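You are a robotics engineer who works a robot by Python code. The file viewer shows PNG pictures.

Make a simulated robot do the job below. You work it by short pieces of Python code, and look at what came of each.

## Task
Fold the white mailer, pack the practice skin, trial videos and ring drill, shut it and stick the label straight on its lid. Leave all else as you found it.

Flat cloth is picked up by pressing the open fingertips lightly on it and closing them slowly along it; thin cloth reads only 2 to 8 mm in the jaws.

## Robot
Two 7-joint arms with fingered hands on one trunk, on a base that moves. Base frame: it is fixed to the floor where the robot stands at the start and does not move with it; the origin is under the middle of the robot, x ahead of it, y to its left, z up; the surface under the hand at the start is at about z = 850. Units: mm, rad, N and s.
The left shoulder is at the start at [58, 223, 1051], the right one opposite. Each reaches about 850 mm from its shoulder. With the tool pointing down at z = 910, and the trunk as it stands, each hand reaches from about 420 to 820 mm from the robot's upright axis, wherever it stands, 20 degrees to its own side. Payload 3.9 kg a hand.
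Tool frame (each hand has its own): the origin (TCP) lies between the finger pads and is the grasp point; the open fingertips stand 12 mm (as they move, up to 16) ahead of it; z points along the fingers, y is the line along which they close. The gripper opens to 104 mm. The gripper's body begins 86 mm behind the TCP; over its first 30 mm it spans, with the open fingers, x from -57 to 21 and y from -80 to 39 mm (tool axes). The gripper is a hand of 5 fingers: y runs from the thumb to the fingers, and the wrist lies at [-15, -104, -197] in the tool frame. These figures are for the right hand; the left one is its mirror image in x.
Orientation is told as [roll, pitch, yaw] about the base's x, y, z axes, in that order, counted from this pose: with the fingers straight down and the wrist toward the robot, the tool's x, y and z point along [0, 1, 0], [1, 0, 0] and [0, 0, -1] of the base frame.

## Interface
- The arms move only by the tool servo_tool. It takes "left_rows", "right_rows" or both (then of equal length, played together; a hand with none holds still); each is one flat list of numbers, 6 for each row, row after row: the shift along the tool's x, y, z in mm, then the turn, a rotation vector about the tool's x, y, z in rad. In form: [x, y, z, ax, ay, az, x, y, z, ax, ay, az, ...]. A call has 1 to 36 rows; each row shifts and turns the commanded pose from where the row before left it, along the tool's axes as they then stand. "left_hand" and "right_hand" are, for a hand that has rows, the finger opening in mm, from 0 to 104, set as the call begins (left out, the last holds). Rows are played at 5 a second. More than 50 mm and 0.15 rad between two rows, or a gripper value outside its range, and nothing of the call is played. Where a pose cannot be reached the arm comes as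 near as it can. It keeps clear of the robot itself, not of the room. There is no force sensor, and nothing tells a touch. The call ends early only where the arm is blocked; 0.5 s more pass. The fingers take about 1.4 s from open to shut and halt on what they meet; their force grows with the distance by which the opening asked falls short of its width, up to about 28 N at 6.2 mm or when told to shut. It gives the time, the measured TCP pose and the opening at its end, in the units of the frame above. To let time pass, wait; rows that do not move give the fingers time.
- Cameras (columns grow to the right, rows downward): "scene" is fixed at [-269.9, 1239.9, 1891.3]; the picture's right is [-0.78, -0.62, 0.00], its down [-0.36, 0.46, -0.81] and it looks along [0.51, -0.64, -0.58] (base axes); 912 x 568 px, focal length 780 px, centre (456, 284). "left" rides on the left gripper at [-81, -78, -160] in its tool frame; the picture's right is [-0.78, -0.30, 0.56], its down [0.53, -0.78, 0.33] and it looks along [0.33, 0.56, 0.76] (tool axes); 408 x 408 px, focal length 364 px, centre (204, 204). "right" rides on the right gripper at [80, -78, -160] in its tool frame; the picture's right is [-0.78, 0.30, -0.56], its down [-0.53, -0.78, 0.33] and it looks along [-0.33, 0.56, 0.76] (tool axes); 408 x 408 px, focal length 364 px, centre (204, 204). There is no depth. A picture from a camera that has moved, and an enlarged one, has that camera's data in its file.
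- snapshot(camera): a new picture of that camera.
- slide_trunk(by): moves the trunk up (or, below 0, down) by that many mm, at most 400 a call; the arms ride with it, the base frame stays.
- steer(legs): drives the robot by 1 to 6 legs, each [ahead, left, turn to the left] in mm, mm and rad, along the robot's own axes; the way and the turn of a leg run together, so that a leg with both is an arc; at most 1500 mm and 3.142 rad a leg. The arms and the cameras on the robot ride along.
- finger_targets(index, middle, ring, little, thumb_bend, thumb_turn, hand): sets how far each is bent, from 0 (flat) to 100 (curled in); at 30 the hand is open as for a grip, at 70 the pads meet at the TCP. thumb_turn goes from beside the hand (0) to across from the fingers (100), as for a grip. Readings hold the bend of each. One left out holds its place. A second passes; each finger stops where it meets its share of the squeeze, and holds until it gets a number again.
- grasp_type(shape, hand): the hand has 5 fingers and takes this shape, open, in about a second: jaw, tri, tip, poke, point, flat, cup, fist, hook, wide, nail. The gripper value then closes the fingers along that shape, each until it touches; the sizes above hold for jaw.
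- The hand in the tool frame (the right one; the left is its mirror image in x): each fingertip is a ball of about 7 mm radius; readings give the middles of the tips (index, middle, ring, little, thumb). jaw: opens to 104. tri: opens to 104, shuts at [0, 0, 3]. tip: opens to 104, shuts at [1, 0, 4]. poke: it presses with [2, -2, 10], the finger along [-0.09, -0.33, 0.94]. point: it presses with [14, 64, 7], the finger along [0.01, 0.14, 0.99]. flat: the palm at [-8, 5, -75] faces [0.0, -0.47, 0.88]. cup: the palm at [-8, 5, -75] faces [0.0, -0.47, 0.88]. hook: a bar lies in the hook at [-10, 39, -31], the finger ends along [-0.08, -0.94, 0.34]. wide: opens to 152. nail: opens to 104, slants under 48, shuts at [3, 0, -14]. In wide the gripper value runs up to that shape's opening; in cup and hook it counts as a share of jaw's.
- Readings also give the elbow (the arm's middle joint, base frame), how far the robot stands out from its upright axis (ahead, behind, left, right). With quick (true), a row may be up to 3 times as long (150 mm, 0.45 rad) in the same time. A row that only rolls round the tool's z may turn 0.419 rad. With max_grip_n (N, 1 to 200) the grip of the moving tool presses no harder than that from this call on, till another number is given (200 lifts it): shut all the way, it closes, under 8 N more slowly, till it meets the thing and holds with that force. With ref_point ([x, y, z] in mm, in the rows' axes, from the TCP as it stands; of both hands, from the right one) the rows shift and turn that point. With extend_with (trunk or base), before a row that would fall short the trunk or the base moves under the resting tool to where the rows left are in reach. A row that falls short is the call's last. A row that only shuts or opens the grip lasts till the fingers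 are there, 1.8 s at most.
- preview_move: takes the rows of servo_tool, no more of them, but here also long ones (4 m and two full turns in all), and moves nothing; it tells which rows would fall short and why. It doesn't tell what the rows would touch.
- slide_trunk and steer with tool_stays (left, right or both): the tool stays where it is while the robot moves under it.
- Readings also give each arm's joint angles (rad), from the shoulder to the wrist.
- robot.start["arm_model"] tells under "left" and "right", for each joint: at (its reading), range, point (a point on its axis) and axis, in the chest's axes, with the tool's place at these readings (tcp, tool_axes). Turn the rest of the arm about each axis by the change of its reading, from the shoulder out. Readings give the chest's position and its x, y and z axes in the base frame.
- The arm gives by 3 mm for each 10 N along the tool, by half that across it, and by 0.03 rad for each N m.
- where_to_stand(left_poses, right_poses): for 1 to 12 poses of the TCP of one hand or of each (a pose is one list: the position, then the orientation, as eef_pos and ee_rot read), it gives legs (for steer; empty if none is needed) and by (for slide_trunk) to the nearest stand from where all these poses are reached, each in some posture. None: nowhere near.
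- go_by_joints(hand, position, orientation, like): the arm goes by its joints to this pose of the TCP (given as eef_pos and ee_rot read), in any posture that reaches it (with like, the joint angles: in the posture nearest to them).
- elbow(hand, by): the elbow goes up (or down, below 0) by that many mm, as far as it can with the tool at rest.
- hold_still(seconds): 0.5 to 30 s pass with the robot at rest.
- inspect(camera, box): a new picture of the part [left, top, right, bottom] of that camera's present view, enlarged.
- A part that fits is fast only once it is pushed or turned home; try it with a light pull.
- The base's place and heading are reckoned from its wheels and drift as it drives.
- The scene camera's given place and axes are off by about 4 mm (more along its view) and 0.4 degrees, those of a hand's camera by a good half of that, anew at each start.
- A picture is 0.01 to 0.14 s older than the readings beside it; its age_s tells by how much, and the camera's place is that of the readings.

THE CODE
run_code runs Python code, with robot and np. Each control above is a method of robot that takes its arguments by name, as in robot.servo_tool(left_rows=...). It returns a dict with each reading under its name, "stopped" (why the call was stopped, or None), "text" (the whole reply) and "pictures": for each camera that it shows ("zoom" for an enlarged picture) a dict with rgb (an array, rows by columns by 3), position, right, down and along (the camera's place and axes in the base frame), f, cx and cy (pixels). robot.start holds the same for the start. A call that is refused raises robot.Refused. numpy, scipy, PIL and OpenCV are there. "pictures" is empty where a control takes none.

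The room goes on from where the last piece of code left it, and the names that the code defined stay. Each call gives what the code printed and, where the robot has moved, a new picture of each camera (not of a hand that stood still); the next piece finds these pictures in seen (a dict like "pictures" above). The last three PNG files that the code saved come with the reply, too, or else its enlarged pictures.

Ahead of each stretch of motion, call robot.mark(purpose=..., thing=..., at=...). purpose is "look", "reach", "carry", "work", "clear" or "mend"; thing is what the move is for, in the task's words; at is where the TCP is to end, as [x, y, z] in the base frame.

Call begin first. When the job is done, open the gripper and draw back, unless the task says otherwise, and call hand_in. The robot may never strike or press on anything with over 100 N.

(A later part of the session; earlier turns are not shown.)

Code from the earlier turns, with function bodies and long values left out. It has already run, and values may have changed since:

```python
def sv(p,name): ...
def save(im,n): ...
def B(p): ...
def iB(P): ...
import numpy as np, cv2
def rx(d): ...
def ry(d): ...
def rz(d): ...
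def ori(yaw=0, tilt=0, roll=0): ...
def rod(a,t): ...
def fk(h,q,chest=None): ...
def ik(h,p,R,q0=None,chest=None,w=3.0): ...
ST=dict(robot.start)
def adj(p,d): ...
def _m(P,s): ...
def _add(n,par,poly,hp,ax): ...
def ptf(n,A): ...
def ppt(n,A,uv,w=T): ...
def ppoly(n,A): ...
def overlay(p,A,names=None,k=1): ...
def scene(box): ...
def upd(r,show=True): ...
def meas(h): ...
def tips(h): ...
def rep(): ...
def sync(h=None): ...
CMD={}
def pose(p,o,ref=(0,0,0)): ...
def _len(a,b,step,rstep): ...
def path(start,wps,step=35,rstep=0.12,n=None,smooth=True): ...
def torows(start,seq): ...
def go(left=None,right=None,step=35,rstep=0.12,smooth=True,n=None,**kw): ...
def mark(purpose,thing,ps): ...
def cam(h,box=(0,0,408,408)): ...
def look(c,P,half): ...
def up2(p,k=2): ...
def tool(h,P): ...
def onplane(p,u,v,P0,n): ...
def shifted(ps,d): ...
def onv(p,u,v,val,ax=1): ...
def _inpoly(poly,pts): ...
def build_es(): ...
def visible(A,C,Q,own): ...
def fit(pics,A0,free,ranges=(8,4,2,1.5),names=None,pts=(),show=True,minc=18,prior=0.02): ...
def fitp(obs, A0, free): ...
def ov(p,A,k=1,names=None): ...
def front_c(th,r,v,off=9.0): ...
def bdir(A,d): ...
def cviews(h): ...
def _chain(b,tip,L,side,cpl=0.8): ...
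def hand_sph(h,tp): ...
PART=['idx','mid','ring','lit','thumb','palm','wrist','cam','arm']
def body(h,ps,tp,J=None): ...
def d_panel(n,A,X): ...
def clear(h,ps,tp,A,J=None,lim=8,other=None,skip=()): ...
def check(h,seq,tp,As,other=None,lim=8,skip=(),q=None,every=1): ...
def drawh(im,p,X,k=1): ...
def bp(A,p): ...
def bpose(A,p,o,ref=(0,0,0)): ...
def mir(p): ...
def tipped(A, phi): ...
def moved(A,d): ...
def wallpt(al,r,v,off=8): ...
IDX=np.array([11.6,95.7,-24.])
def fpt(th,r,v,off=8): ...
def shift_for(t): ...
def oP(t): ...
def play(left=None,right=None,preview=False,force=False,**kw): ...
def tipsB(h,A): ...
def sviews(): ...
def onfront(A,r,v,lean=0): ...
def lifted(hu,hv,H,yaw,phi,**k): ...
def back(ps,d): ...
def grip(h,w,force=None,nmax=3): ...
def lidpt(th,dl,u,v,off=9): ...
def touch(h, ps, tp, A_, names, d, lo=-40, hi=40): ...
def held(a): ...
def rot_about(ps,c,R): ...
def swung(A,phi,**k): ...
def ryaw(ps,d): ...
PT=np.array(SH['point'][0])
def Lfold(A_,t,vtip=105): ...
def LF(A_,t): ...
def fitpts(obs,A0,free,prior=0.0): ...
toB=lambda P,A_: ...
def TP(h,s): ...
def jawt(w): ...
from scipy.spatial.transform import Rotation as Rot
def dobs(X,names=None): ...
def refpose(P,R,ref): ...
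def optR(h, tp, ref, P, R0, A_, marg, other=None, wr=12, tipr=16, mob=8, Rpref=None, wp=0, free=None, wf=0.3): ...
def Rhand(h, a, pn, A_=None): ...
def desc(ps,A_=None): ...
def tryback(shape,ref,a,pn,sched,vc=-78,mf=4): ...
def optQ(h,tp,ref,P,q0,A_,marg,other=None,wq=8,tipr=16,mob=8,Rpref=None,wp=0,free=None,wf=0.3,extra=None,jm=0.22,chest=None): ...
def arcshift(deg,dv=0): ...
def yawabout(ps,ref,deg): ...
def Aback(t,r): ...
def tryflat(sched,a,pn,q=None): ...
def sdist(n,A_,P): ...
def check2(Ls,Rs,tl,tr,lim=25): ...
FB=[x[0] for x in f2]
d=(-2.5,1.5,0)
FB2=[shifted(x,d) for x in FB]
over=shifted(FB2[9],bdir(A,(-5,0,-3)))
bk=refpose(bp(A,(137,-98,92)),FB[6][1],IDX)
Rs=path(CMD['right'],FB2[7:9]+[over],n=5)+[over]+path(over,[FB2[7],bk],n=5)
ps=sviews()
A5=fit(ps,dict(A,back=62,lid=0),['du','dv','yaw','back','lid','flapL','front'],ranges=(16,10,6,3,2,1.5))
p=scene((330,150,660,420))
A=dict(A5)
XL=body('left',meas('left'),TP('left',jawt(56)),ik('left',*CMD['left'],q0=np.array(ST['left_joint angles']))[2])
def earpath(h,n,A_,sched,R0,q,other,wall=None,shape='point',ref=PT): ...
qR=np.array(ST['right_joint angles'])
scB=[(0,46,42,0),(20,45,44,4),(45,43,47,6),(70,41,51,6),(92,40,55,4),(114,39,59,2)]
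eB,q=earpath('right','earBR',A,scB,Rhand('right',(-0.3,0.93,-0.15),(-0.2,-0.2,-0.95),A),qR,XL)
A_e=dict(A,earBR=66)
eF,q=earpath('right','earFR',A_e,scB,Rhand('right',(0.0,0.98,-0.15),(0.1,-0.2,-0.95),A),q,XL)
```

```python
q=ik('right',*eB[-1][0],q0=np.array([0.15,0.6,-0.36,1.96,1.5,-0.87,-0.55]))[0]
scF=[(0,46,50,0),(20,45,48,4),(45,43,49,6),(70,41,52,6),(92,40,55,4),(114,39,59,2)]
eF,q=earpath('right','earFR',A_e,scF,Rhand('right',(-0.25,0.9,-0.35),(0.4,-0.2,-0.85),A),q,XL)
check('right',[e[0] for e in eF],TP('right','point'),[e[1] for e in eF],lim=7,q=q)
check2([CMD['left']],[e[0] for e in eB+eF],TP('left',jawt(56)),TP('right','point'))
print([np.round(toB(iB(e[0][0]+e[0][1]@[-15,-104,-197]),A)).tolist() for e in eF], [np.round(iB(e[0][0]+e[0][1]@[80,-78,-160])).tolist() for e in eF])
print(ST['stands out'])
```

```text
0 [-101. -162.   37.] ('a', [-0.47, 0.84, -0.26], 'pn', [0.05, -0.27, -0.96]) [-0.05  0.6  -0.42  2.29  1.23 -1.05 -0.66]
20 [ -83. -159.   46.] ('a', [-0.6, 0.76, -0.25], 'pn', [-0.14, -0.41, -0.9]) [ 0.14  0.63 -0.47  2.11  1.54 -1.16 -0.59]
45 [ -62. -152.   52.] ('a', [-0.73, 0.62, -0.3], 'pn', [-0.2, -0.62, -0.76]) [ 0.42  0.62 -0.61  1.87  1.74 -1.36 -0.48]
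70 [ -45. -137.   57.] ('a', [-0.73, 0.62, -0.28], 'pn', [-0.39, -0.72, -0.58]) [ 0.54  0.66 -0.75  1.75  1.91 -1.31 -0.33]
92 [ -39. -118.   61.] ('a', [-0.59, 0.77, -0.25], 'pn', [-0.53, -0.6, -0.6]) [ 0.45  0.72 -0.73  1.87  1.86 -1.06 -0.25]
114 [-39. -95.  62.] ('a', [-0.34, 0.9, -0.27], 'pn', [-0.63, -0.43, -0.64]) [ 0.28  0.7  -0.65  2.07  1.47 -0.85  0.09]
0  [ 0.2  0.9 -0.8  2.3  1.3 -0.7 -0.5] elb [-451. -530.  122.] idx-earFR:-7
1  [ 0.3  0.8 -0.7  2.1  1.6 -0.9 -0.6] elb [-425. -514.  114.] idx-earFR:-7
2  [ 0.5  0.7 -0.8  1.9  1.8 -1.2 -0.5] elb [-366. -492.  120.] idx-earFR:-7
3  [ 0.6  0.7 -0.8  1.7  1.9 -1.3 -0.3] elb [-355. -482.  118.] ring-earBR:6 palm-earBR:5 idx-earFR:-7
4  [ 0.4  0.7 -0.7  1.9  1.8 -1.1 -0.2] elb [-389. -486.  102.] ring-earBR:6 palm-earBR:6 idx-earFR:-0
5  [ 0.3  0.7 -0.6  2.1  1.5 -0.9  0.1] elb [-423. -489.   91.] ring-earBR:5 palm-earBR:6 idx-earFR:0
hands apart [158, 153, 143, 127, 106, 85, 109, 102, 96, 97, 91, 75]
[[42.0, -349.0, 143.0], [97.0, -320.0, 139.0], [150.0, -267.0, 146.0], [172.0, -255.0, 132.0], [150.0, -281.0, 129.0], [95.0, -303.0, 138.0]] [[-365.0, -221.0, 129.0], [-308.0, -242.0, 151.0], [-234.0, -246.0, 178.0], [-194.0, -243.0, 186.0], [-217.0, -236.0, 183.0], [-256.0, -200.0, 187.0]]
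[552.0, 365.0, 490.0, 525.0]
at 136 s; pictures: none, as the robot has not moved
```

```python
def blendR(R0,R1,t): return Rot.from_rotvec(t*Rot.from_matrix(R1@R0.T).as_rotvec()).as_matrix()@R0
Ra_=Rhand('right',(-0.2,0.97,0.12),(0.62,0.2,-0.75),A);Rb_=Rhand('right',(-0.2,0.97,-0.05),(0.2,0,-0.97),A)
eF=[]
for i,(phi,s,d,dw) in enumerate(scF):
    At=dict(A_e,earFR=phi,front=A['front']+dw);P=ppt('earFR',At,(-(71.5+s),-(111.5+d)),-7.5)
    eF.append((refpose(P,blendR(Ra_,Rb_,i/5),PT),At))
check('right',[e[0] for e in eF],TP('right','point'),[e[1] for e in eF],lim=10,q=q)
print([np.round(iB(e[0][0]+e[0][1]@[-15,-104,-197])).tolist() for e in eF], [np.round(iB(e[0][0]+e[0][1]@[80,-78,-160])).tolist() for e in eF])
```

```text
0  [-0.4  0.8 -0.7  2.3  0.5  0.  -0.9] elb [-579. -505.  105.] idx-earFR:0 thumb-innerR:1
1  [-0.3  0.8 -0.6  2.3  0.6 -0.  -0.8] elb [-564. -515.  110.] idx-earFR:0 thumb-innerR:10
2  [-0.2  0.8 -0.6  2.3  0.7 -0.1 -0.7] elb [-541. -524.  113.] idx-earFR:0
3  [-0.1  0.8 -0.6  2.3  0.7 -0.2 -0.6] elb [-515. -524.  111.] idx-earFR:0
4  [-0.   0.8 -0.7  2.3  0.8 -0.3 -0.5] elb [-493. -514.  100.] idx-earFR:0
5  [ 0.1  0.7 -0.7  2.2  0.8 -0.5 -0.5] elb [-472. -495.   86.] idx-earFR:0
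[[-396.0, -267.0, 58.0], [-377.0, -279.0, 76.0], [-352.0, -288.0, 91.0], [-324.0, -288.0, 104.0], [-301.0, -280.0, 115.0], [-279.0, -264.0, 123.0]] [[-428.0, -191.0, -7.0], [-416.0, -201.0, 16.0], [-397.0, -209.0, 37.0], [-375.0, -209.0, 57.0], [-356.0, -199.0, 75.0], [-338.0, -183.0, 91.0]]
at 136 s; pictures: none, as the robot has not moved
```

```python
Ra_=Rhand('right',(-0.3,0.95,0.03),(0.62,0.2,-0.75),A);Rb_=Rhand('right',(-0.25,0.97,-0.08),(0.2,0,-0.97),A)
eF=[]
for i,(phi,s,d,dw) in enumerate(scF):
    At=dict(A_e,earFR=phi,front=A['front']+dw);P=ppt('earFR',At,(-(71.5+s),-(111.5+d)),-7.5)
    eF.append((refpose(P,blendR(Ra_,Rb_,i/5),PT),At))
PB=[e[0] for e in eB];PF=[e[0] for e in eF]
preB=refpose(bp(A,(124,-152,38)),PB[0][1],PT)
S1=path(CMD['right'],[preB],n=4)+PB+[PB[-1]]
out1=refpose(bp(A,(30,-150,66)),PB[-1][1],PT)
S1b=path(PB[-1],[out1],n=3)
ov1=refpose(bp(A,(-85,-178,82)),blendR(PB[-1][1],Ra_,0.8),PT);preF=refpose(bp(A,(-124,-168,48)),Ra_,PT)
S2=path(out1,[ov1,preF],n=8)+PF+[PF[-1]]
out2=refpose(bp(A,(-25,-155,66)),Rb_,PT);S2b=path(PF[-1],[out2],n=3)
check('right',S1[:4],TP('right','point'),[A]*4,lim=8,q=qR)
check('right',S1b+S2[:9],TP('right','point'),[A_e]*12,lim=8,q=q)
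play(right=S1+S1b+S2+S2b,preview=True);print(len(S1+S1b+S2+S2b))
```

```text
0  [ 0.5  0.7 -0.5  1.4  2.  -1.1 -1.6] elb [-362. -490.  121.] 
1  [ 0.4  0.7 -0.4  1.5  1.9 -1.1 -1.4] elb [-386. -481.   99.] 
2  [ 0.3  0.7 -0.3  1.6  1.8 -1.2 -1.1] elb [-407. -482.   91.] 
3  [ 0.2  0.7 -0.2  1.6  1.8 -1.2 -0.9] elb [-428. -487.   88.] ring-skin:3 lit-skin:3
0  [ 0.1  0.7 -0.4  2.   1.6 -0.8 -0.6] elb [-456. -501.   93.] idx-earBR:2 thumb-earBR:5
1  [ 0.1  0.7 -0.4  2.1  1.6 -0.8 -0.6] elb [-475. -505.   94.] idx-earBR:-3
2  [-0.   0.8 -0.3  2.1  1.6 -0.8 -0.6] elb [-495. -508.   95.] idx-earBR:5
3  [-0.1  0.8 -0.2  2.2  1.6 -0.8 -0.7] elb [-510. -510.   97.] 
4  [-0.1  0.8 -0.2  2.3  1.5 -0.7 -0.8] elb [-523. -515.  102.] 
5  [-0.2  0.8 -0.3  2.3  1.4 -0.6 -0.8] elb [-534. -522.  111.] 
6  [-0.2  0.9 -0.3  2.4  1.3 -0.5 -0.9] elb [-540. -532.  123.] 
7  [-0.3  0.9 -0.4  2.4  1.2 -0.4 -0.9] elb [-543. -540.  132.] 
8  [-0.3  0.9 -0.5  2.5  1.  -0.3 -0.9] elb [-550. -540.  133.] 
9  [-0.3  0.9 -0.6  2.5  0.8 -0.2 -1. ] elb [-560. -532.  127.] 
10  [-0.3  0.8 -0.7  2.4  0.6 -0.2 -1.1] elb [-568. -514.  110.] 
11  [-0.2  0.9 -0.7  2.3  0.7 -0.1 -1. ] elb [-541. -526.  116.] idx-earFR:-1 thumb-innerR:7
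PREVIEW: every row is in reach

32
at 136 s; pictures: scene
```

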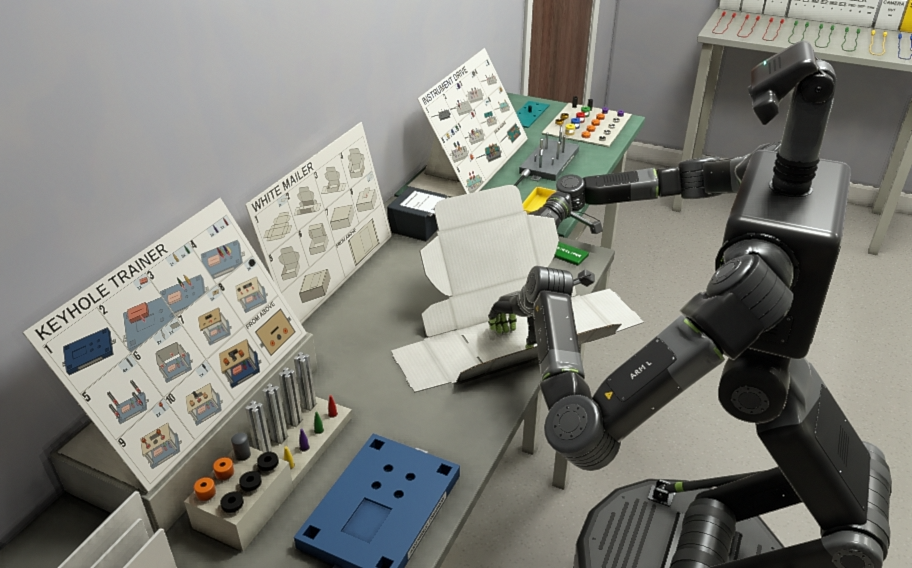

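```python
preB=refpose(bp(A,(124,-152,45)),PB[0][1],PT)
S1=path(CMD['right'],[preB],n=4)+PB+[PB[-1]]
out1=refpose(bp(A,(36,-162,66)),PB[-1][1],PT);S1b=path(PB[-1],[out1],n=4)
mark('work','white mailer: fold the back right ear in',PB[-1])
upd(robot.grasp_type(shape='point',hand='right'),False)
r=play(right=S1+S1b)
print(tipsB('left',A),tipsB('right',A))
ps=sviews()+[cam('right')];A5=fit(ps,dict(A,earBR=65),['du','dv','yaw','back','lid','front','earBR'],ranges=(10,6,3,2,1.5))
p=scene((420,230,640,380));save(ov(p,A5),'s0.png');save(ov(ps[-1],A5),'s1.png')
```

```text
Traceback (most recent call last):
  File "code120", line 6, in <module>
    r=play(right=S1+S1b)
  File "code51", line 13, in play
    r=_play(left=left,right=right,**kw)
Refused: row 1 steps farther than a row can; nothing moved
at 137 s; pictures: scene
```

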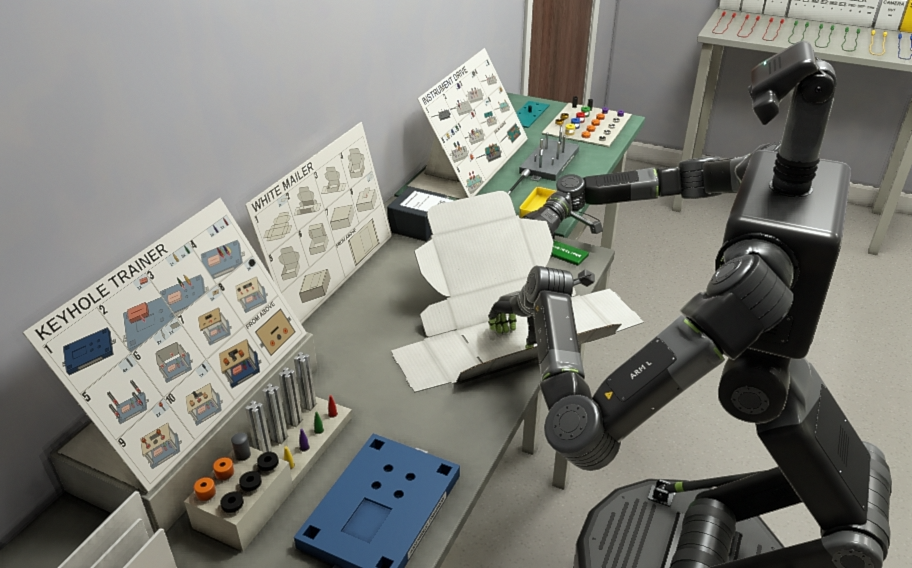

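```python
def lerp(a,b,t): return (a[0]+(b[0]-a[0])*t,blendR(a[1],b[1],t))
def dense(start,seq,mm=46,rad=0.14):
    out=[];a=start
    for b in seq:
        n=int(np.ceil(max(np.linalg.norm(b[0]-a[0])/mm,Rot.from_matrix(b[1]@a[1].T).magnitude()/rad,1e-6)))
        out+=[lerp(a,b,(i+1)/n) for i in range(n)];a=b
    return out
ps=sviews();A5=fit(ps,dict(A,back=48),['du','dv','yaw','back','lid','front'],ranges=(10,6,3,2,1.5))
p=scene((330,150,660,420));save(ov(p,A5),'s0.png');print(tipsB('right',A5))
```

```text
{'du': -84.4, 'dv': 12.7, 'yaw': -40.5, 'back': 43.5, 'lid': 0.1, 'front': 60.7} n 547 inl 533 med 0.27
[[163, -90, 57], [232, -148, 66], [243, -149, 76], [253, -144, 84], [182, -126, 56]]
at 137 s; pictures: s0.png
```

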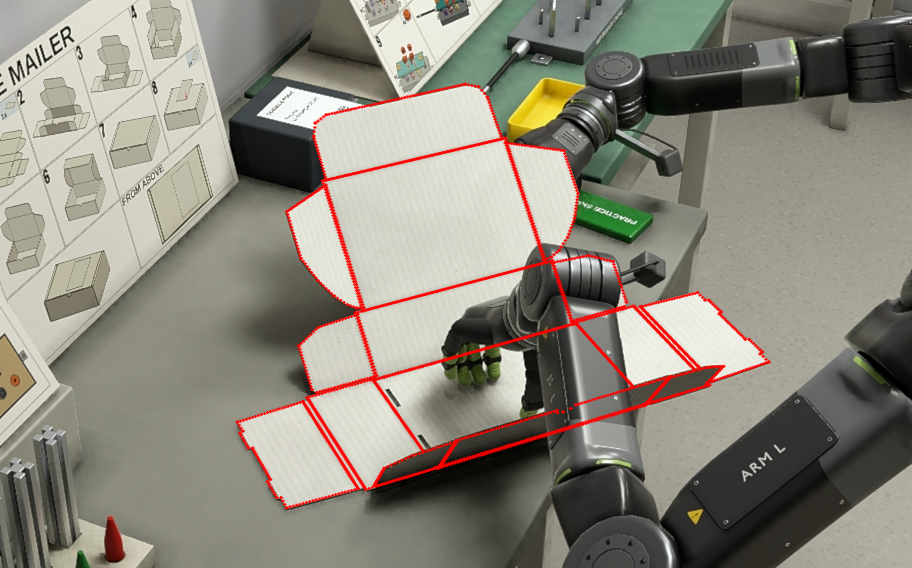

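```python
A=dict(A5)
tpn=np.array(ST['right_fingertips']);X=body('right',meas('right'),tpn)
for n in ['back','lid','flapR','earBR']:
    d=d_panel(n,A,X);j=d.argmin();print(n,round(d[j],1),PART[int(X[j,4])],np.round(toB(X[j],A)))
pr=cam('right');sv(pr,'s0.png');save(ov(pr,A),'s1.png')
```

```text
back 33.3 idx [163. -90.  57.]
lid 3.9 idx [ 168. -109.   77.]
flapR -0.4 idx [ 173. -121.   85.]
earBR 40.0 idx [163. -92.  61.]
at 137 s; pictures: s0.png, s1.png
```

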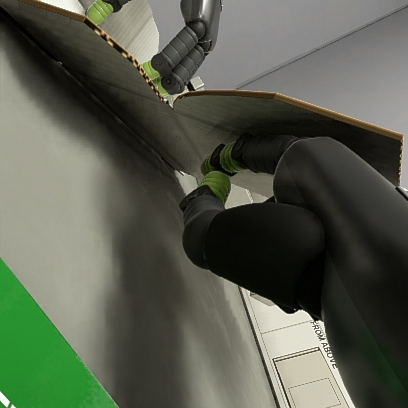

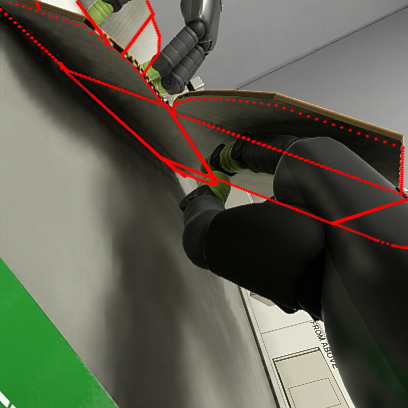

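```python
qR=np.array(ST['right_joint angles']);qL=np.array(ST['left_joint angles'])
XL=body('left',meas('left'),TP('left',jawt(56)),ik('left',*CMD['left'],q0=qL)[2])
def backpt(At,r_,vc): return ppt('lid' if r_>70.5 else 'back',At,(71.5+r_,vc),-7.5)
mgb={'lid':0,'flapR':4,'flapL':4,'earBR':5,'earBL':5,'back':0,'tuck':3,'sideR':5,'innerR':5}
Rp=Rhand('right',(-0.55,0.83,-0.05),(-0.35,-0.28,-0.89),A);q=qR;BK=[]
for t,r_,vc in [(52,105,-70),(64,92,-42),(78,82,-15),(92,78,5),(104,78,10),(115,78,10),(95,78,25),(76,80,55),(64,82,80),(80,76,85),(94,74,85)]:
    At=dict(A,back=t,lid=1);P=backpt(At,r_,vc)
    q=ik('right',*refpose(P,Rp,PT),q0=q)[0]
    ps_,q,x=optQ('right',TP('right','point'),PT,P,q,At,mgb,None,Rpref=Rp,wp=20,wq=3)
    BK.append((ps_,At));print(t,np.round(toB(P,A)),desc(ps_,A),q.round(2));Rp=ps_[1]
check('right',[b[0] for b in BK],TP('right','point'),[b[1] for b in BK],lim=7,q=qR)
print(desc(CMD['right'],A))
check('left',[CMD['left']],TP('left',jawt(56)),[dict(A,back=114,lid=2)],lim=10,q=qL)
for w_,uc,tl in [(30,8,0),(30,14,0),(10,14,0),(10,20,0),(10,22,6),(10,28,10)]:
    H=bpose(A,(uc,96,15),(0,tl,0));tp=TP('left',jawt(w_));tp2=tp.copy();tp2[2]=TP('left','flat')[2];tp2[3]=TP('left','flat')[3]
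    X=body('left',H,tp);X2=body('left',H,tp2);At=dict(A,back=92,lid=1)
    print(w_,uc,tl,{n:round(float(d_panel(n,At,X).min()),1) for n in ['back','lid','flapL','earBL']},{n:round(float(d_panel(n,At,X2).min()),1) for n in ['back','flapL']},np.round(toB(iB(H[0]+H[1]@tp2[2]),A)),np.round(toB(iB(H[0]+H[1]@tp2[3]),A)))
```

```text
52 [142. -70.  80.] ('a', [-0.55, 0.83, -0.05], 'pn', [-0.35, -0.28, -0.89]) [ 0.75  0.57 -0.67  1.15  2.12 -1.3  -1.03]
64 [119. -42.  81.] ('a', [-0.55, 0.83, -0.05], 'pn', [-0.35, -0.28, -0.89]) [ 0.7   0.46 -0.55  1.18  1.96 -1.3  -0.95]
78 [ 96. -15.  80.] ('a', [-0.55, 0.83, -0.05], 'pn', [-0.35, -0.28, -0.89]) [ 0.69  0.38 -0.53  1.2   1.88 -1.28 -0.91]
92 [77.  5. 80.] ('a', [-0.55, 0.83, -0.05], 'pn', [-0.35, -0.28, -0.89]) [ 0.69  0.33 -0.54  1.21  1.83 -1.24 -0.88]
104 [61. 10. 79.] ('a', [-0.55, 0.83, -0.05], 'pn', [-0.35, -0.28, -0.89]) [ 0.67  0.32 -0.55  1.26  1.81 -1.21 -0.85]
115 [46. 10. 76.] ('a', [-0.55, 0.83, -0.05], 'pn', [-0.35, -0.28, -0.89]) [ 0.64  0.32 -0.56  1.31  1.79 -1.18 -0.83]
95 [73. 25. 80.] ('a', [-0.55, 0.83, -0.05], 'pn', [-0.35, -0.28, -0.89]) [ 0.72  0.28 -0.56  1.16  1.82 -1.23 -0.89]
76 [99. 55. 77.] ('a', [-0.55, 0.83, -0.05], 'pn', [-0.35, -0.28, -0.89]) [ 0.85  0.2  -0.57  0.88  1.84 -1.28 -1.01]
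64 [115.  80.  72.] ('a', [-0.55, 0.83, -0.05], 'pn', [-0.35, -0.28, -0.89]) [ 0.99  0.1  -0.56  0.57  1.85 -1.32 -1.15]
80 [93. 85. 75.] ('a', [-0.55, 0.83, -0.05], 'pn', [-0.35, -0.28, -0.89]) [ 0.93  0.12 -0.59  0.73  1.85 -1.26 -1.07]
94 [75. 85. 76.] ('a', [-0.55, 0.83, -0.05], 'pn', [-0.35, -0.28, -0.89]) [ 0.88  0.14 -0.62  0.85  1.84 -1.21 -1.01]
0  [ 0.7  0.6 -0.7  1.1  2.1 -1.3 -1. ] elb [-303. -453.  136.] idx-lid:0
1  [ 0.7  0.5 -0.6  1.2  2.  -1.3 -1. ] elb [-302. -422.  116.] idx-lid:0
2  [ 0.7  0.4 -0.5  1.2  1.9 -1.3 -0.9] elb [-298. -400.  107.] idx-back:6 idx-lid:0
3  [ 0.7  0.3 -0.5  1.2  1.8 -1.2 -0.9] elb [-296. -384.  102.] idx-back:3 idx-lid:0
4  [ 0.7  0.3 -0.6  1.3  1.8 -1.2 -0.9] elb [-301. -381.   96.] idx-back:3 idx-lid:0
5  [ 0.6  0.3 -0.6  1.3  1.8 -1.2 -0.8] elb [-308. -380.   90.] idx-back:3 idx-lid:0
6  [ 0.7  0.3 -0.6  1.2  1.8 -1.2 -0.9] elb [-285. -369.  106.] idx-back:3 idx-lid:0
7  [ 0.9  0.2 -0.6  0.9  1.8 -1.3 -1. ] elb [-252. -341.  132.] idx-back:5 idx-lid:0
8  [ 1.   0.1 -0.6  0.6  1.8 -1.3 -1.2] elb [-224. -309.  164.] idx-back:6 idx-lid:0
9  [ 0.9  0.1 -0.6  0.7  1.8 -1.3 -1.1] elb [-236. -314.  148.] idx-back:2 idx-lid:0
10  [ 0.9  0.1 -0.6  0.8  1.8 -1.2 -1. ] elb [-246. -320.  136.] idx-back:1 idx-lid:0
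('a', [-0.54, 0.84, -0.05], 'pn', [0.4, 0.21, -0.89])
0  [ 0.8  0.7 -1.1  2.   0.7 -1.2  0.5] elb [-312.  359.  163.] idx-bottom:-5 mid-bottom:-5 ring-bottom:-1 thumb-bottom:-4 thumb-front:9 idx-back:6 mid-back:2 ring-back:6 idx-lid:9 mid-lid:7 ring-lid:9 palm-lid:9 idx-table:-4 mid-table:-4 ring-table:-0 thumb-table:-3
30 8 0 {'back': 3.4, 'lid': 14.5, 'flapL': 12.3, 'earBL': 4.2} {'back': 3.4, 'flapL': 0.9} [106. 129.  38.] [ 84. 151.  52.]
30 14 0 {'back': -2.6, 'lid': 9.6, 'flapL': 7.4, 'earBL': -1.3} {'back': -2.6, 'flapL': -2.2} [112. 129.  38.] [ 90. 151.  52.]
10 14 0 {'back': 3.5, 'lid': 13.3, 'flapL': 9.7, 'earBL': 4.2} {'back': 3.4, 'flapL': -2.2} [112. 129.  38.] [ 90. 151.  52.]
10 20 0 {'back': -2.5, 'lid': 8.0, 'flapL': 4.4, 'earBL': -1.3} {'back': -2.5, 'flapL': -5.3} [118. 129.  38.] [ 96. 151.  52.]
10 22 6 {'back': -1.6, 'lid': 9.2, 'flapL': 6.9, 'earBL': -0.5} {'back': -1.6, 'flapL': -5.9} [117. 129.  48.] [ 93. 151.  60.]
10 28 10 {'back': -5.4, 'lid': 5.8, 'flapL': 4.4, 'earBL': -3.6} {'back': -5.4, 'flapL': -7.4} [120. 129.  55.] [ 96. 151.  65.]
at 137 s; pictures: none, as the robot has not moved
```

```python
PK=[b[0] for b in BK]
ovr=shifted(PK[5],bdir(A,(-3,0,0)))
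Rs=dense(CMD['right'],path(CMD['right'],PK[:1],n=7)+PK[1:5]+[ovr,ovr]+PK[6:9])
print(len(Rs))
mark('work','white mailer: fold the back wall up',PK[8])
r=play(right=Rs)
print(tipsB('left',A),tipsB('right',A))
ps=sviews();A5=fit(ps,dict(A,back=64,lid=0),['du','dv','yaw','back','lid','flapL','front'],ranges=(16,10,6,3,2,1.5))
p=scene((330,150,660,420));save(ov(p,A5),'s0.png')
```

```text
16
NOTE ["right joints allow a turn about the tool's z of: [2.793, 0.0]"]
t 141.6
left [-90.   26.6  15.6] jaw 56.5  err [-0.  -1.2  6.1] [-0.3 -1.   0. ] q [ 0.72  0.67 -0.95  2.06  0.69 -1.26  0.46] elb [-318.  350.  146.]
right [ 44.  -49.4  33.5] point 96.0  err [ 1.  -0.6  1.4] [0.4 0.1 0.3] q [ 1.09  0.22 -1.12  0.6   2.42 -1.18 -1.25] elb [-211. -341.  192.]
[[23, 3, 12], [22, 21, 11], [20, 38, 15], [21, 52, 28], [-49, 4, 12]] [[115, 80, 73], [184, 16, 67], [197, 20, 62], [210, 24, 59], [136, 43, 76]]
{'du': -84.8, 'dv': 13.9, 'yaw': -40.3, 'back': 63.9, 'lid': 1.2, 'flapL': 25.7, 'front': 60.9} n 546 inl 533 med 0.22
at 142 s; pictures: scene, right, s0.png
```

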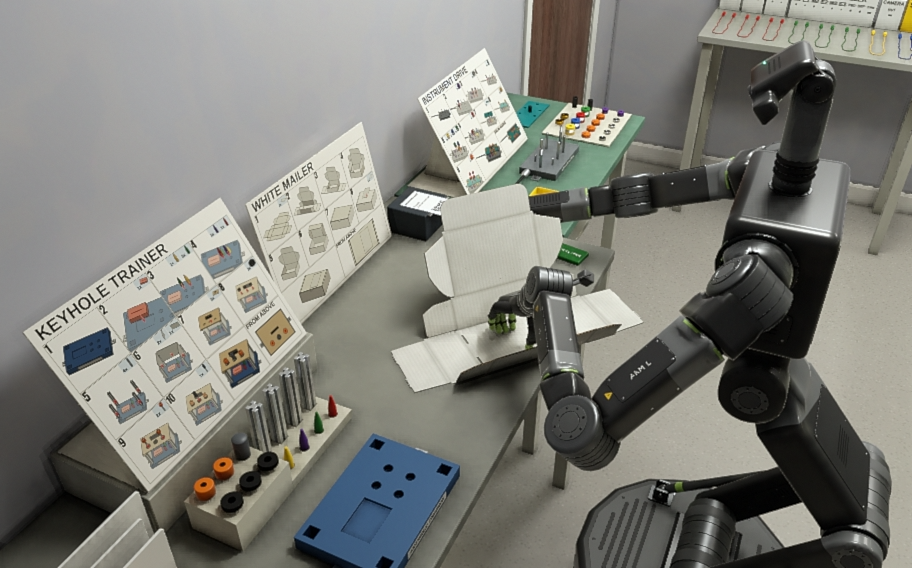

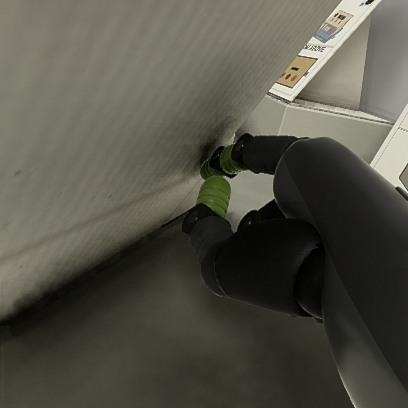

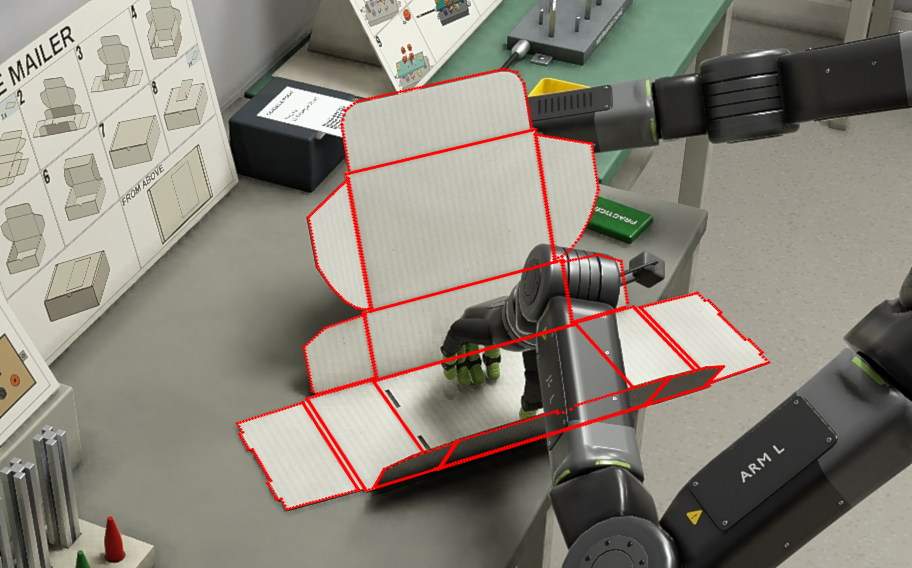

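```python
A=dict(A5)
HW=bpose(A,(11,96,9.5),(0,0,0))
Ls=[shifted(CMD['left'],(0,0,9)),shifted(lerp(CMD['left'],HW,0.1),(0,0,18)),shifted(lerp(CMD['left'],HW,0.5),(0,0,22)),shifted(lerp(CMD['left'],HW,0.9),(0,0,18)),shifted(HW,(0,0,10)),shifted(HW,(0,0,4)),HW]
check('left',Ls[1:],TP('left',jawt(20)),[A]*6,lim=3,q=qL)
mark('reach','white mailer: hold the bottom at the back left corner',HW)
r=play(left=Ls,lh=20)
print(tipsB('left',A),tipsB('right',A))
ps=sviews();A5=fit(ps,A,['du','dv','yaw','back','lid','flapL','front'],ranges=(10,6,3,2,1.5))
p=scene((380,230,580,400));save(ov(p,A5),'s0.png');print(tipsB('left',A5),tipsB('right',A5))
```

```text
0  [ 0.9  0.7 -1.1  2.   0.8 -1.2  0.5] elb [-304.  364.  175.] 
1  [ 0.9  0.8 -1.1  1.9  0.9 -1.1  0.4] elb [-298.  374.  196.] 
2  [ 1.   0.8 -1.1  1.8  1.  -1.   0.2] elb [-295.  377.  205.] 
3  [ 1.   0.8 -1.1  1.8  1.  -1.   0.2] elb [-294.  377.  206.] 
4  [ 1.   0.8 -1.1  1.8  1.  -1.   0.2] elb [-295.  377.  205.] idx-bottom:-0 mid-bottom:-0 thumb-bottom:-0 idx-table:1 mid-table:1 thumb-table:1
5  [ 1.   0.8 -1.1  1.7  1.  -1.   0.2] elb [-295.  376.  204.] idx-bottom:-4 mid-bottom:-4 ring-bottom:3 thumb-bottom:-4 mid-sideL:2 ring-sideL:-0 idx-table:-3 mid-table:-3 ring-table:1 thumb-table:-3
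NOTE ["left joints allow a turn about the tool's z of: [2.967, -1.571]"]
t 143.5
left [-14.4  79.9  14. ] jaw 20.9  err [-0.  -0.1  4.5] [-0.1 -0.2 -0. ] q [ 0.81  0.7  -0.89  1.76  0.96 -1.12  0.1 ] elb [-307.  361.  165.]
right [ 43.  -51.   32.6] point 0.0  err [-0.1 -2.2  0.5] [0.4 0.  0.2] q [ 1.09  0.22 -1.12  0.61  2.42 -1.18 -1.24] elb [-214. -341.  191.]
[[28, 90, 10], [28, 106, 10], [30, 124, 14], [30, 139, 26], [-6, 96, 12]] [[116, 78, 73], [185, 13, 66], [199, 16, 61], [211, 21, 58], [137, 41, 75]]
{'du': -94.9, 'dv': 18.9, 'yaw': -36.2, 'back': 54.5, 'lid': 0.4, 'flapL': 25.7, 'front': 61.3} n 549 inl 531 med 0.26
[[45, 89, 10], [47, 106, 10], [50, 123, 14], [51, 138, 26], [12, 98, 12]] [[133, 71, 73], [197, 2, 66], [210, 4, 61], [223, 8, 58], [151, 33, 75]]
at 144 s; pictures: scene, right, left, s0.png
```

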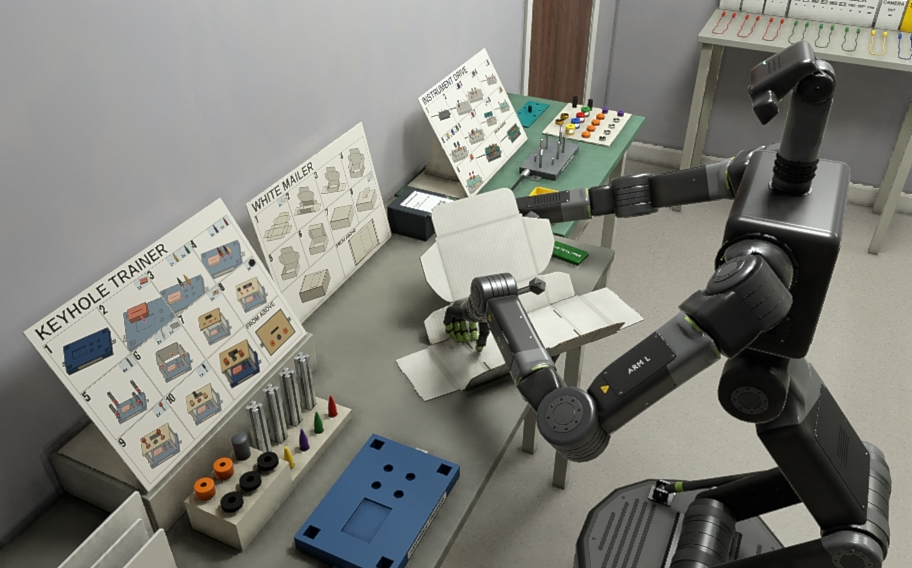

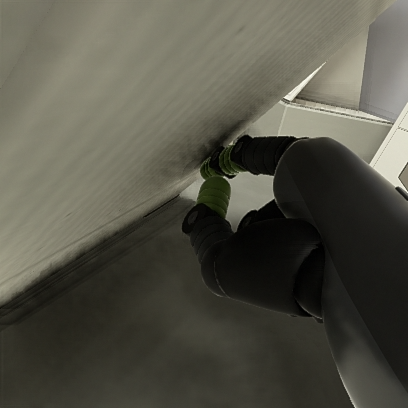

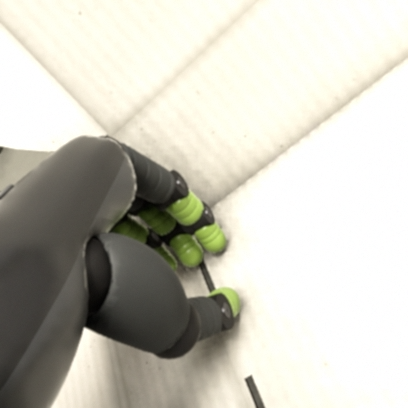

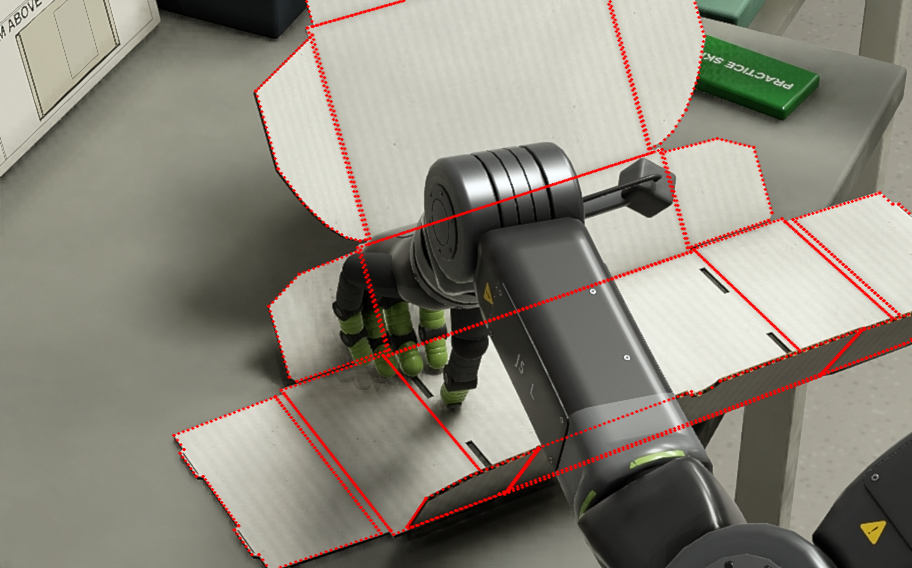

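```python
A=dict(A5)
ringpath=[(28,17,1),(28,40,1),(28,60,0),(30,84,-13),(33,98,-23)]
def earwipe(At,X,n='earBL'):
    for phi in np.arange(-110,1,1.):
        if d_panel(n,dict(At,**{n:phi}),X).min()<0: return phi-1
    return 0
for th,uc,vc in [(92,11,96),(100,2,96),(100,2,94),(100,2,99),(106,-5,96),(112,-12,96)]:
    H=bpose(A,(uc,vc,14),(0,0,0));tp=TP('left',jawt(20));At=dict(A,back=th,lid=1)
    X=body('left',H,tp);o=[]
    for rp in ringpath[2:]:
        tp2=tp.copy();tp2[2]=rp;X2=body('left',H,tp2);Xr=X2[X2[:,4]==2]
        o.append((earwipe(At,Xr),round(float(d_panel('back',At,Xr).min()),1),round(float(d_panel('flapL',At,Xr).min()),1)))
    print(th,uc,vc,{n:round(float(d_panel(n,At,X).min()),1) for n in ['back','lid','flapL','earBL']},o)
```

```text
92 11 96 {'back': 3.2, 'lid': 14.4, 'flapL': 11.6, 'earBL': 4.0} [(np.float64(-51.0), 2.4, 4.6), (np.float64(-76.0), 2.1, 0.6), (np.float64(-77.0), 3.5, -0.2)]
100 2 96 {'back': 6.2, 'lid': 13.3, 'flapL': 8.3, 'earBL': 6.8} [(np.float64(-29.0), 2.9, 1.6), (np.float64(-72.0), 2.1, -2.3), (np.float64(-75.0), 3.5, -3.1)]
100 2 94 {'back': 6.2, 'lid': 13.2, 'flapL': 8.7, 'earBL': 7.4} [(np.float64(-36.0), 1.0, 1.4), (np.float64(-78.0), 0.2, -2.8), (np.float64(-78.0), 1.5, -3.7)]
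100 2 99 {'back': 6.2, 'lid': 13.7, 'flapL': 7.8, 'earBL': 6.3} [(np.float64(-22.0), 5.6, 1.8), (np.float64(-66.0), 5.1, -1.5), (np.float64(-71.0), 6.5, -2.3)]
106 -5 96 {'back': 8.2, 'lid': 12.3, 'flapL': 4.9, 'earBL': 8.7} [(np.float64(-13.0), 3.3, -1.1), (np.float64(-68.0), 2.2, -5.2), (np.float64(-74.0), 3.5, -5.9)]
112 -12 96 {'back': 9.5, 'lid': 10.3, 'flapL': -0.3, 'earBL': 10.0} [(np.float64(-11.0), 3.5, -4.5), (np.float64(-62.0), 2.2, -8.7), (np.float64(-72.0), 3.5, -9.1)]
at 144 s; pictures: none, as the robot has not moved
```

```python
HW=bpose(A,(3,98,9.),(0,0,0))
Ls=[shifted(CMD['left'],(0,0,11)),shifted(lerp(CMD['left'],HW,0.6),(0,0,15)),shifted(HW,(0,0,10)),HW,HW]
Rs=[shifted(CMD['right'],(0,0,-4))]
mark('mend','white mailer: hold the bottom at the back left corner',HW)
r=play(left=Ls,right=Rs)
ps=sviews();A5=fit(ps,dict(A,back=52),['du','dv','yaw','back','lid','flapL','front'],ranges=(10,6,3,2,1.5))
print(tipsB('left',A5),tipsB('right',A5))
```

```text
NOTE ["left joints allow a turn about the tool's z of: [3.142, -1.396]", "right joints allow a turn about the tool's z of: [2.793, 0.0]"]
t 144.9
left [-34.4  95.6  14.2] jaw 21.3  err [ 0.2 -0.6  5.2] [ 0.1 -0.1 -0.2] q [ 0.76  0.77 -0.87  1.87  0.9  -1.13  0.21] elb [-324.  378.  164.]
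right [ 43.8 -48.5  28.5] point 96.3  err [0.7 0.3 0.4] [0.4 0.1 0.3] q [ 1.09  0.2  -1.12  0.58  2.42 -1.19 -1.26] elb [-212. -334.  189.]
{'du': -95.7, 'dv': 19.2, 'yaw': -35.9, 'back': 52.7, 'lid': 0.2, 'flapL': 25.7, 'front': 61.2} n 574 inl 555 med 0.26
[[20, 91, 10], [22, 108, 10], [22, 125, 14], [24, 140, 26], [-13, 98, 12]] [[134, 72, 69], [197, 3, 62], [210, 6, 57], [223, 10, 54], [151, 34, 71]]
at 145 s; pictures: scene, right, left, 459_zoom.png, 460_zoom.png, 461_zoom.png
```

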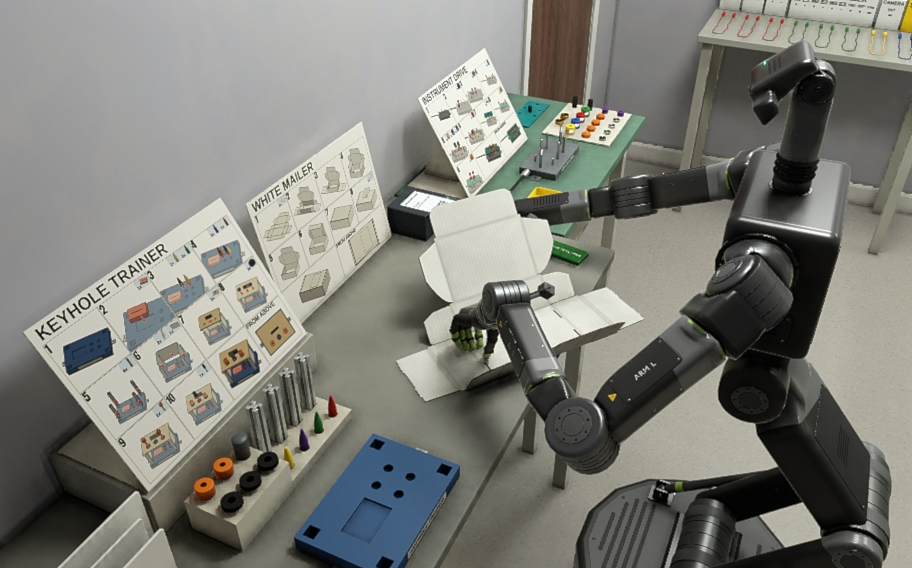

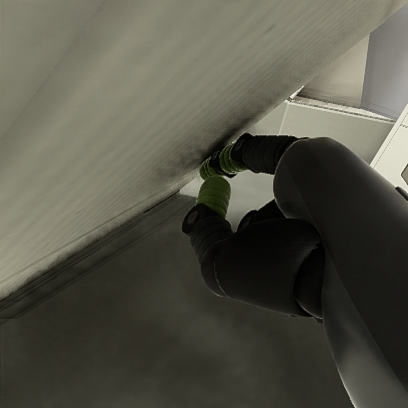

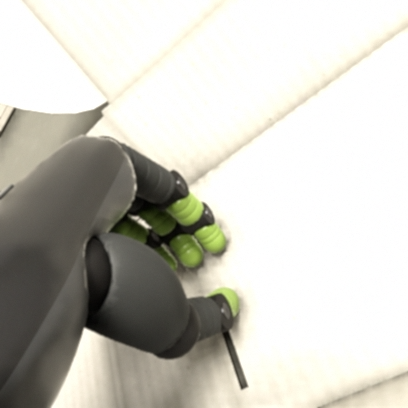

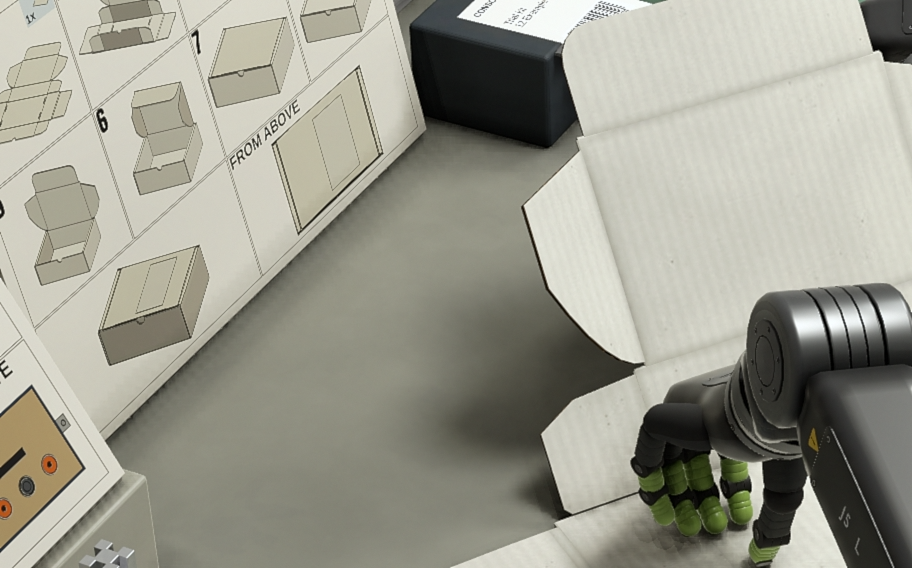

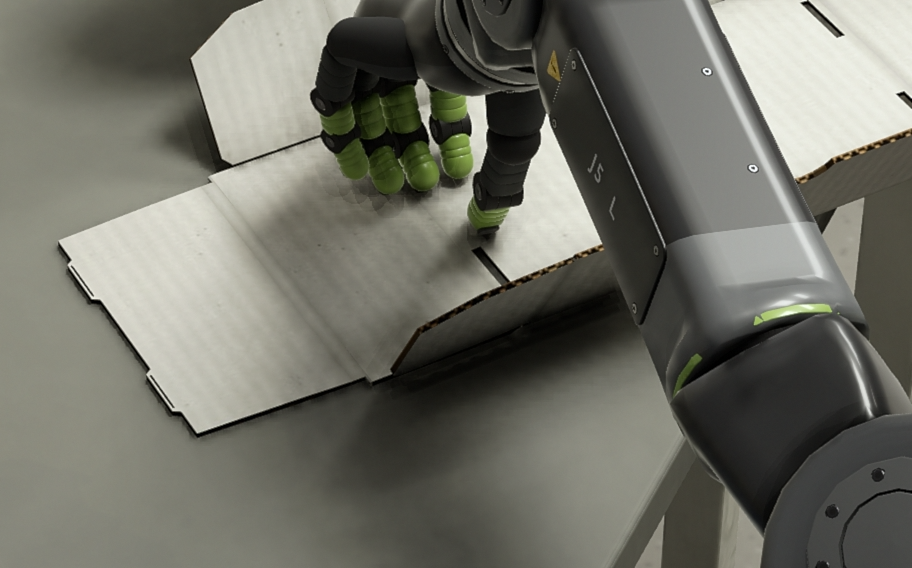

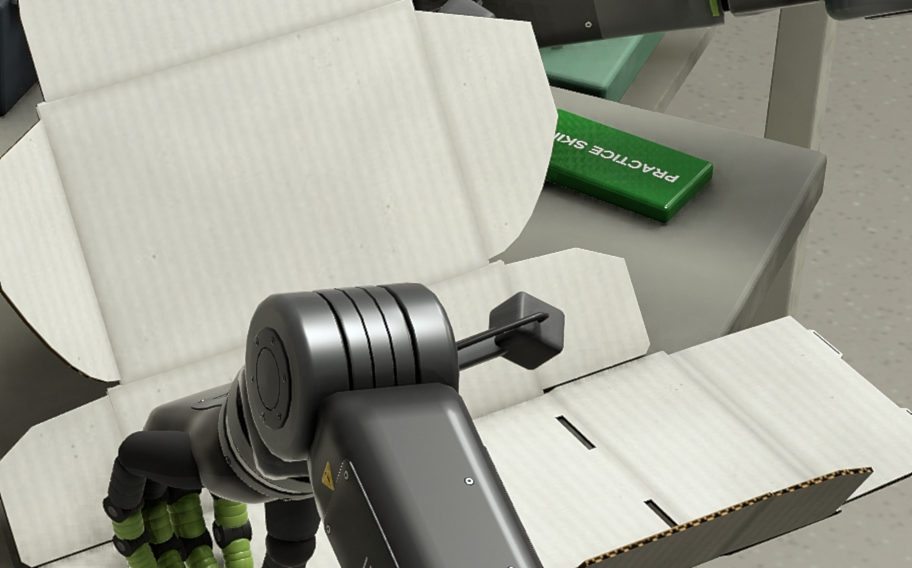

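```python
A=dict(A5);Rr=CMD['right'][1]
Rs=[refpose(backpt(dict(A,back=t,lid=1),r_,vc),Rr,PT) for t,r_,vc in [(62,86,76),(74,80,80),(86,76,84),(95,74,86),(101,74,86)]]
check('right',Rs[-1:],TP('right','point'),[dict(A,back=101,lid=1,earBL=-80)],lim=10,q=qR)
mark('work','white mailer: fold the back wall up',Rs[-1])
r=play(right=Rs)
ps=sviews();A5=fit(ps,dict(A,back=99),['du','dv','yaw','back','lid','flapL','front'],ranges=(10,6,3,2,1.5))
print(tipsB('left',A5),tipsB('right',A5))
p=scene((380,200,580,400));save(ov(p,A5),'s0.png')
```

```text
0  [ 0.9  0.2 -0.9  1.   2.  -1.  -1. ] elb [-247. -344.  137.] idx-back:1 idx-lid:0
NOTE ["right joints allow a turn about the tool's z of: [1.396, -0.524]"]
t 146.4
left [-34.2  96.1  14.6] jaw 19.8  err [ 0.4 -0.1  5.6] [ 0.1 -0.1 -0.2] q [ 0.76  0.77 -0.86  1.87  0.9  -1.13  0.21] elb [-326.  380.  165.]
right [-3.3  3.7 38. ] point 0.1  err [0.7 1.1 1.8] [ 0.5  0.1 -0.1] q [ 1.01  0.3  -1.18  0.99  2.38 -0.92 -1.1 ] elb [-229. -366.  170.]
{'du': -95.5, 'dv': 19.0, 'yaw': -35.8, 'back': 101.1, 'lid': 0.1, 'flapL': 20.4, 'front': 61.1} n 365 inl 347 med 0.33
[[22, 92, 10], [22, 109, 10], [22, 126, 15], [24, 141, 27], [-13, 99, 13]] [[65, 89, 78], [128, 18, 71], [141, 20, 66], [154, 24, 63], [82, 49, 81]]
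at 146 s; pictures: scene, right, s0.png
```

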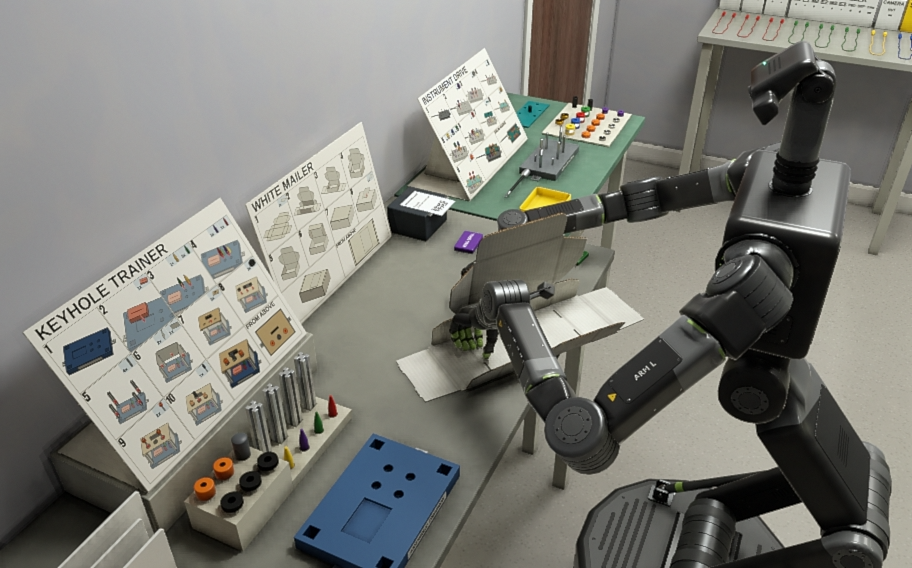

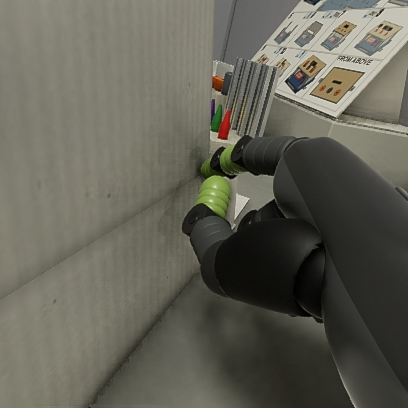

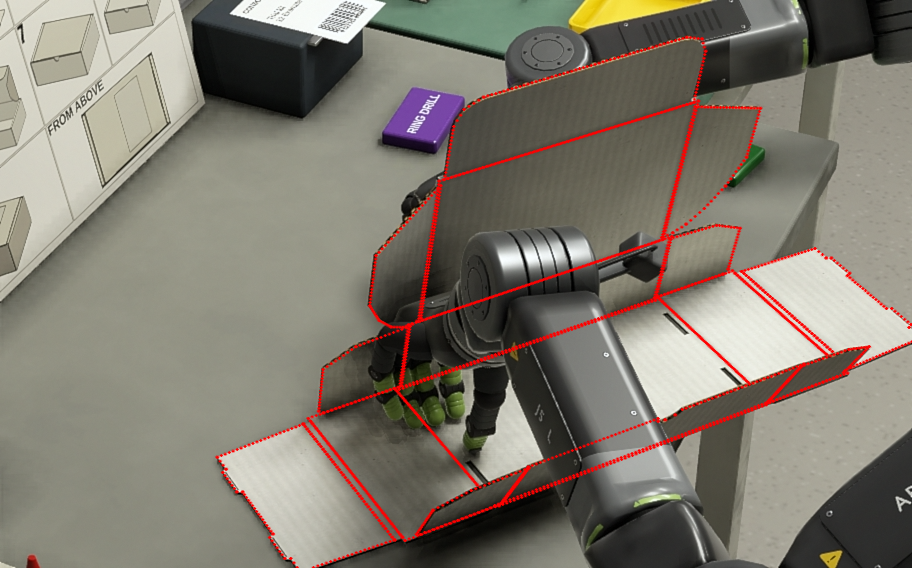

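```python
A=dict(A5)
mark('work','white mailer: bend the back left ear outward as a prop',CMD['left'])
upd(robot.finger_targets(ring=3,hand='left'))
print(ST['left_bend'],ST['left_fingertips']);print(tipsB('left',A))
p=scene((400,250,540,370));sv(p,'s0.png');sv(cam('right'),'s1.png');sv(cam('left'),'s2.png')
```

```text
t 147.6
left [-35.8  96.3  14.1] fingers 21.2  err [-1.2  0.1  5.1] [-0.1  0.1  0.2] q [ 0.76  0.77 -0.86  1.87  0.9  -1.13  0.22] elb [-327.  377.  164.]
right [-1.9  1.6 38.3] point 96.0  err [ 2.1 -1.   2.1] [ 0.8  0.3 -0.4] q [ 1.01  0.3  -1.18  0.99  2.39 -0.91 -1.09] elb [-228. -367.  170.]
[61.0, 62.0, 28.0, 62.0, 63.0, 100.0] [[-5.9, 18.2, 3.9], [10.5, 17.1, 4.2], [31.2, 61.5, -1.7], [42.7, 18.8, -12.0], [-0.2, -16.1, 2.7]]
[[21, 92, 10], [20, 108, 10], [65, 129, 16], [22, 140, 26], [-13, 98, 11]]
at 148 s; pictures: scene, right, s0.png, s1.png, s2.png
```

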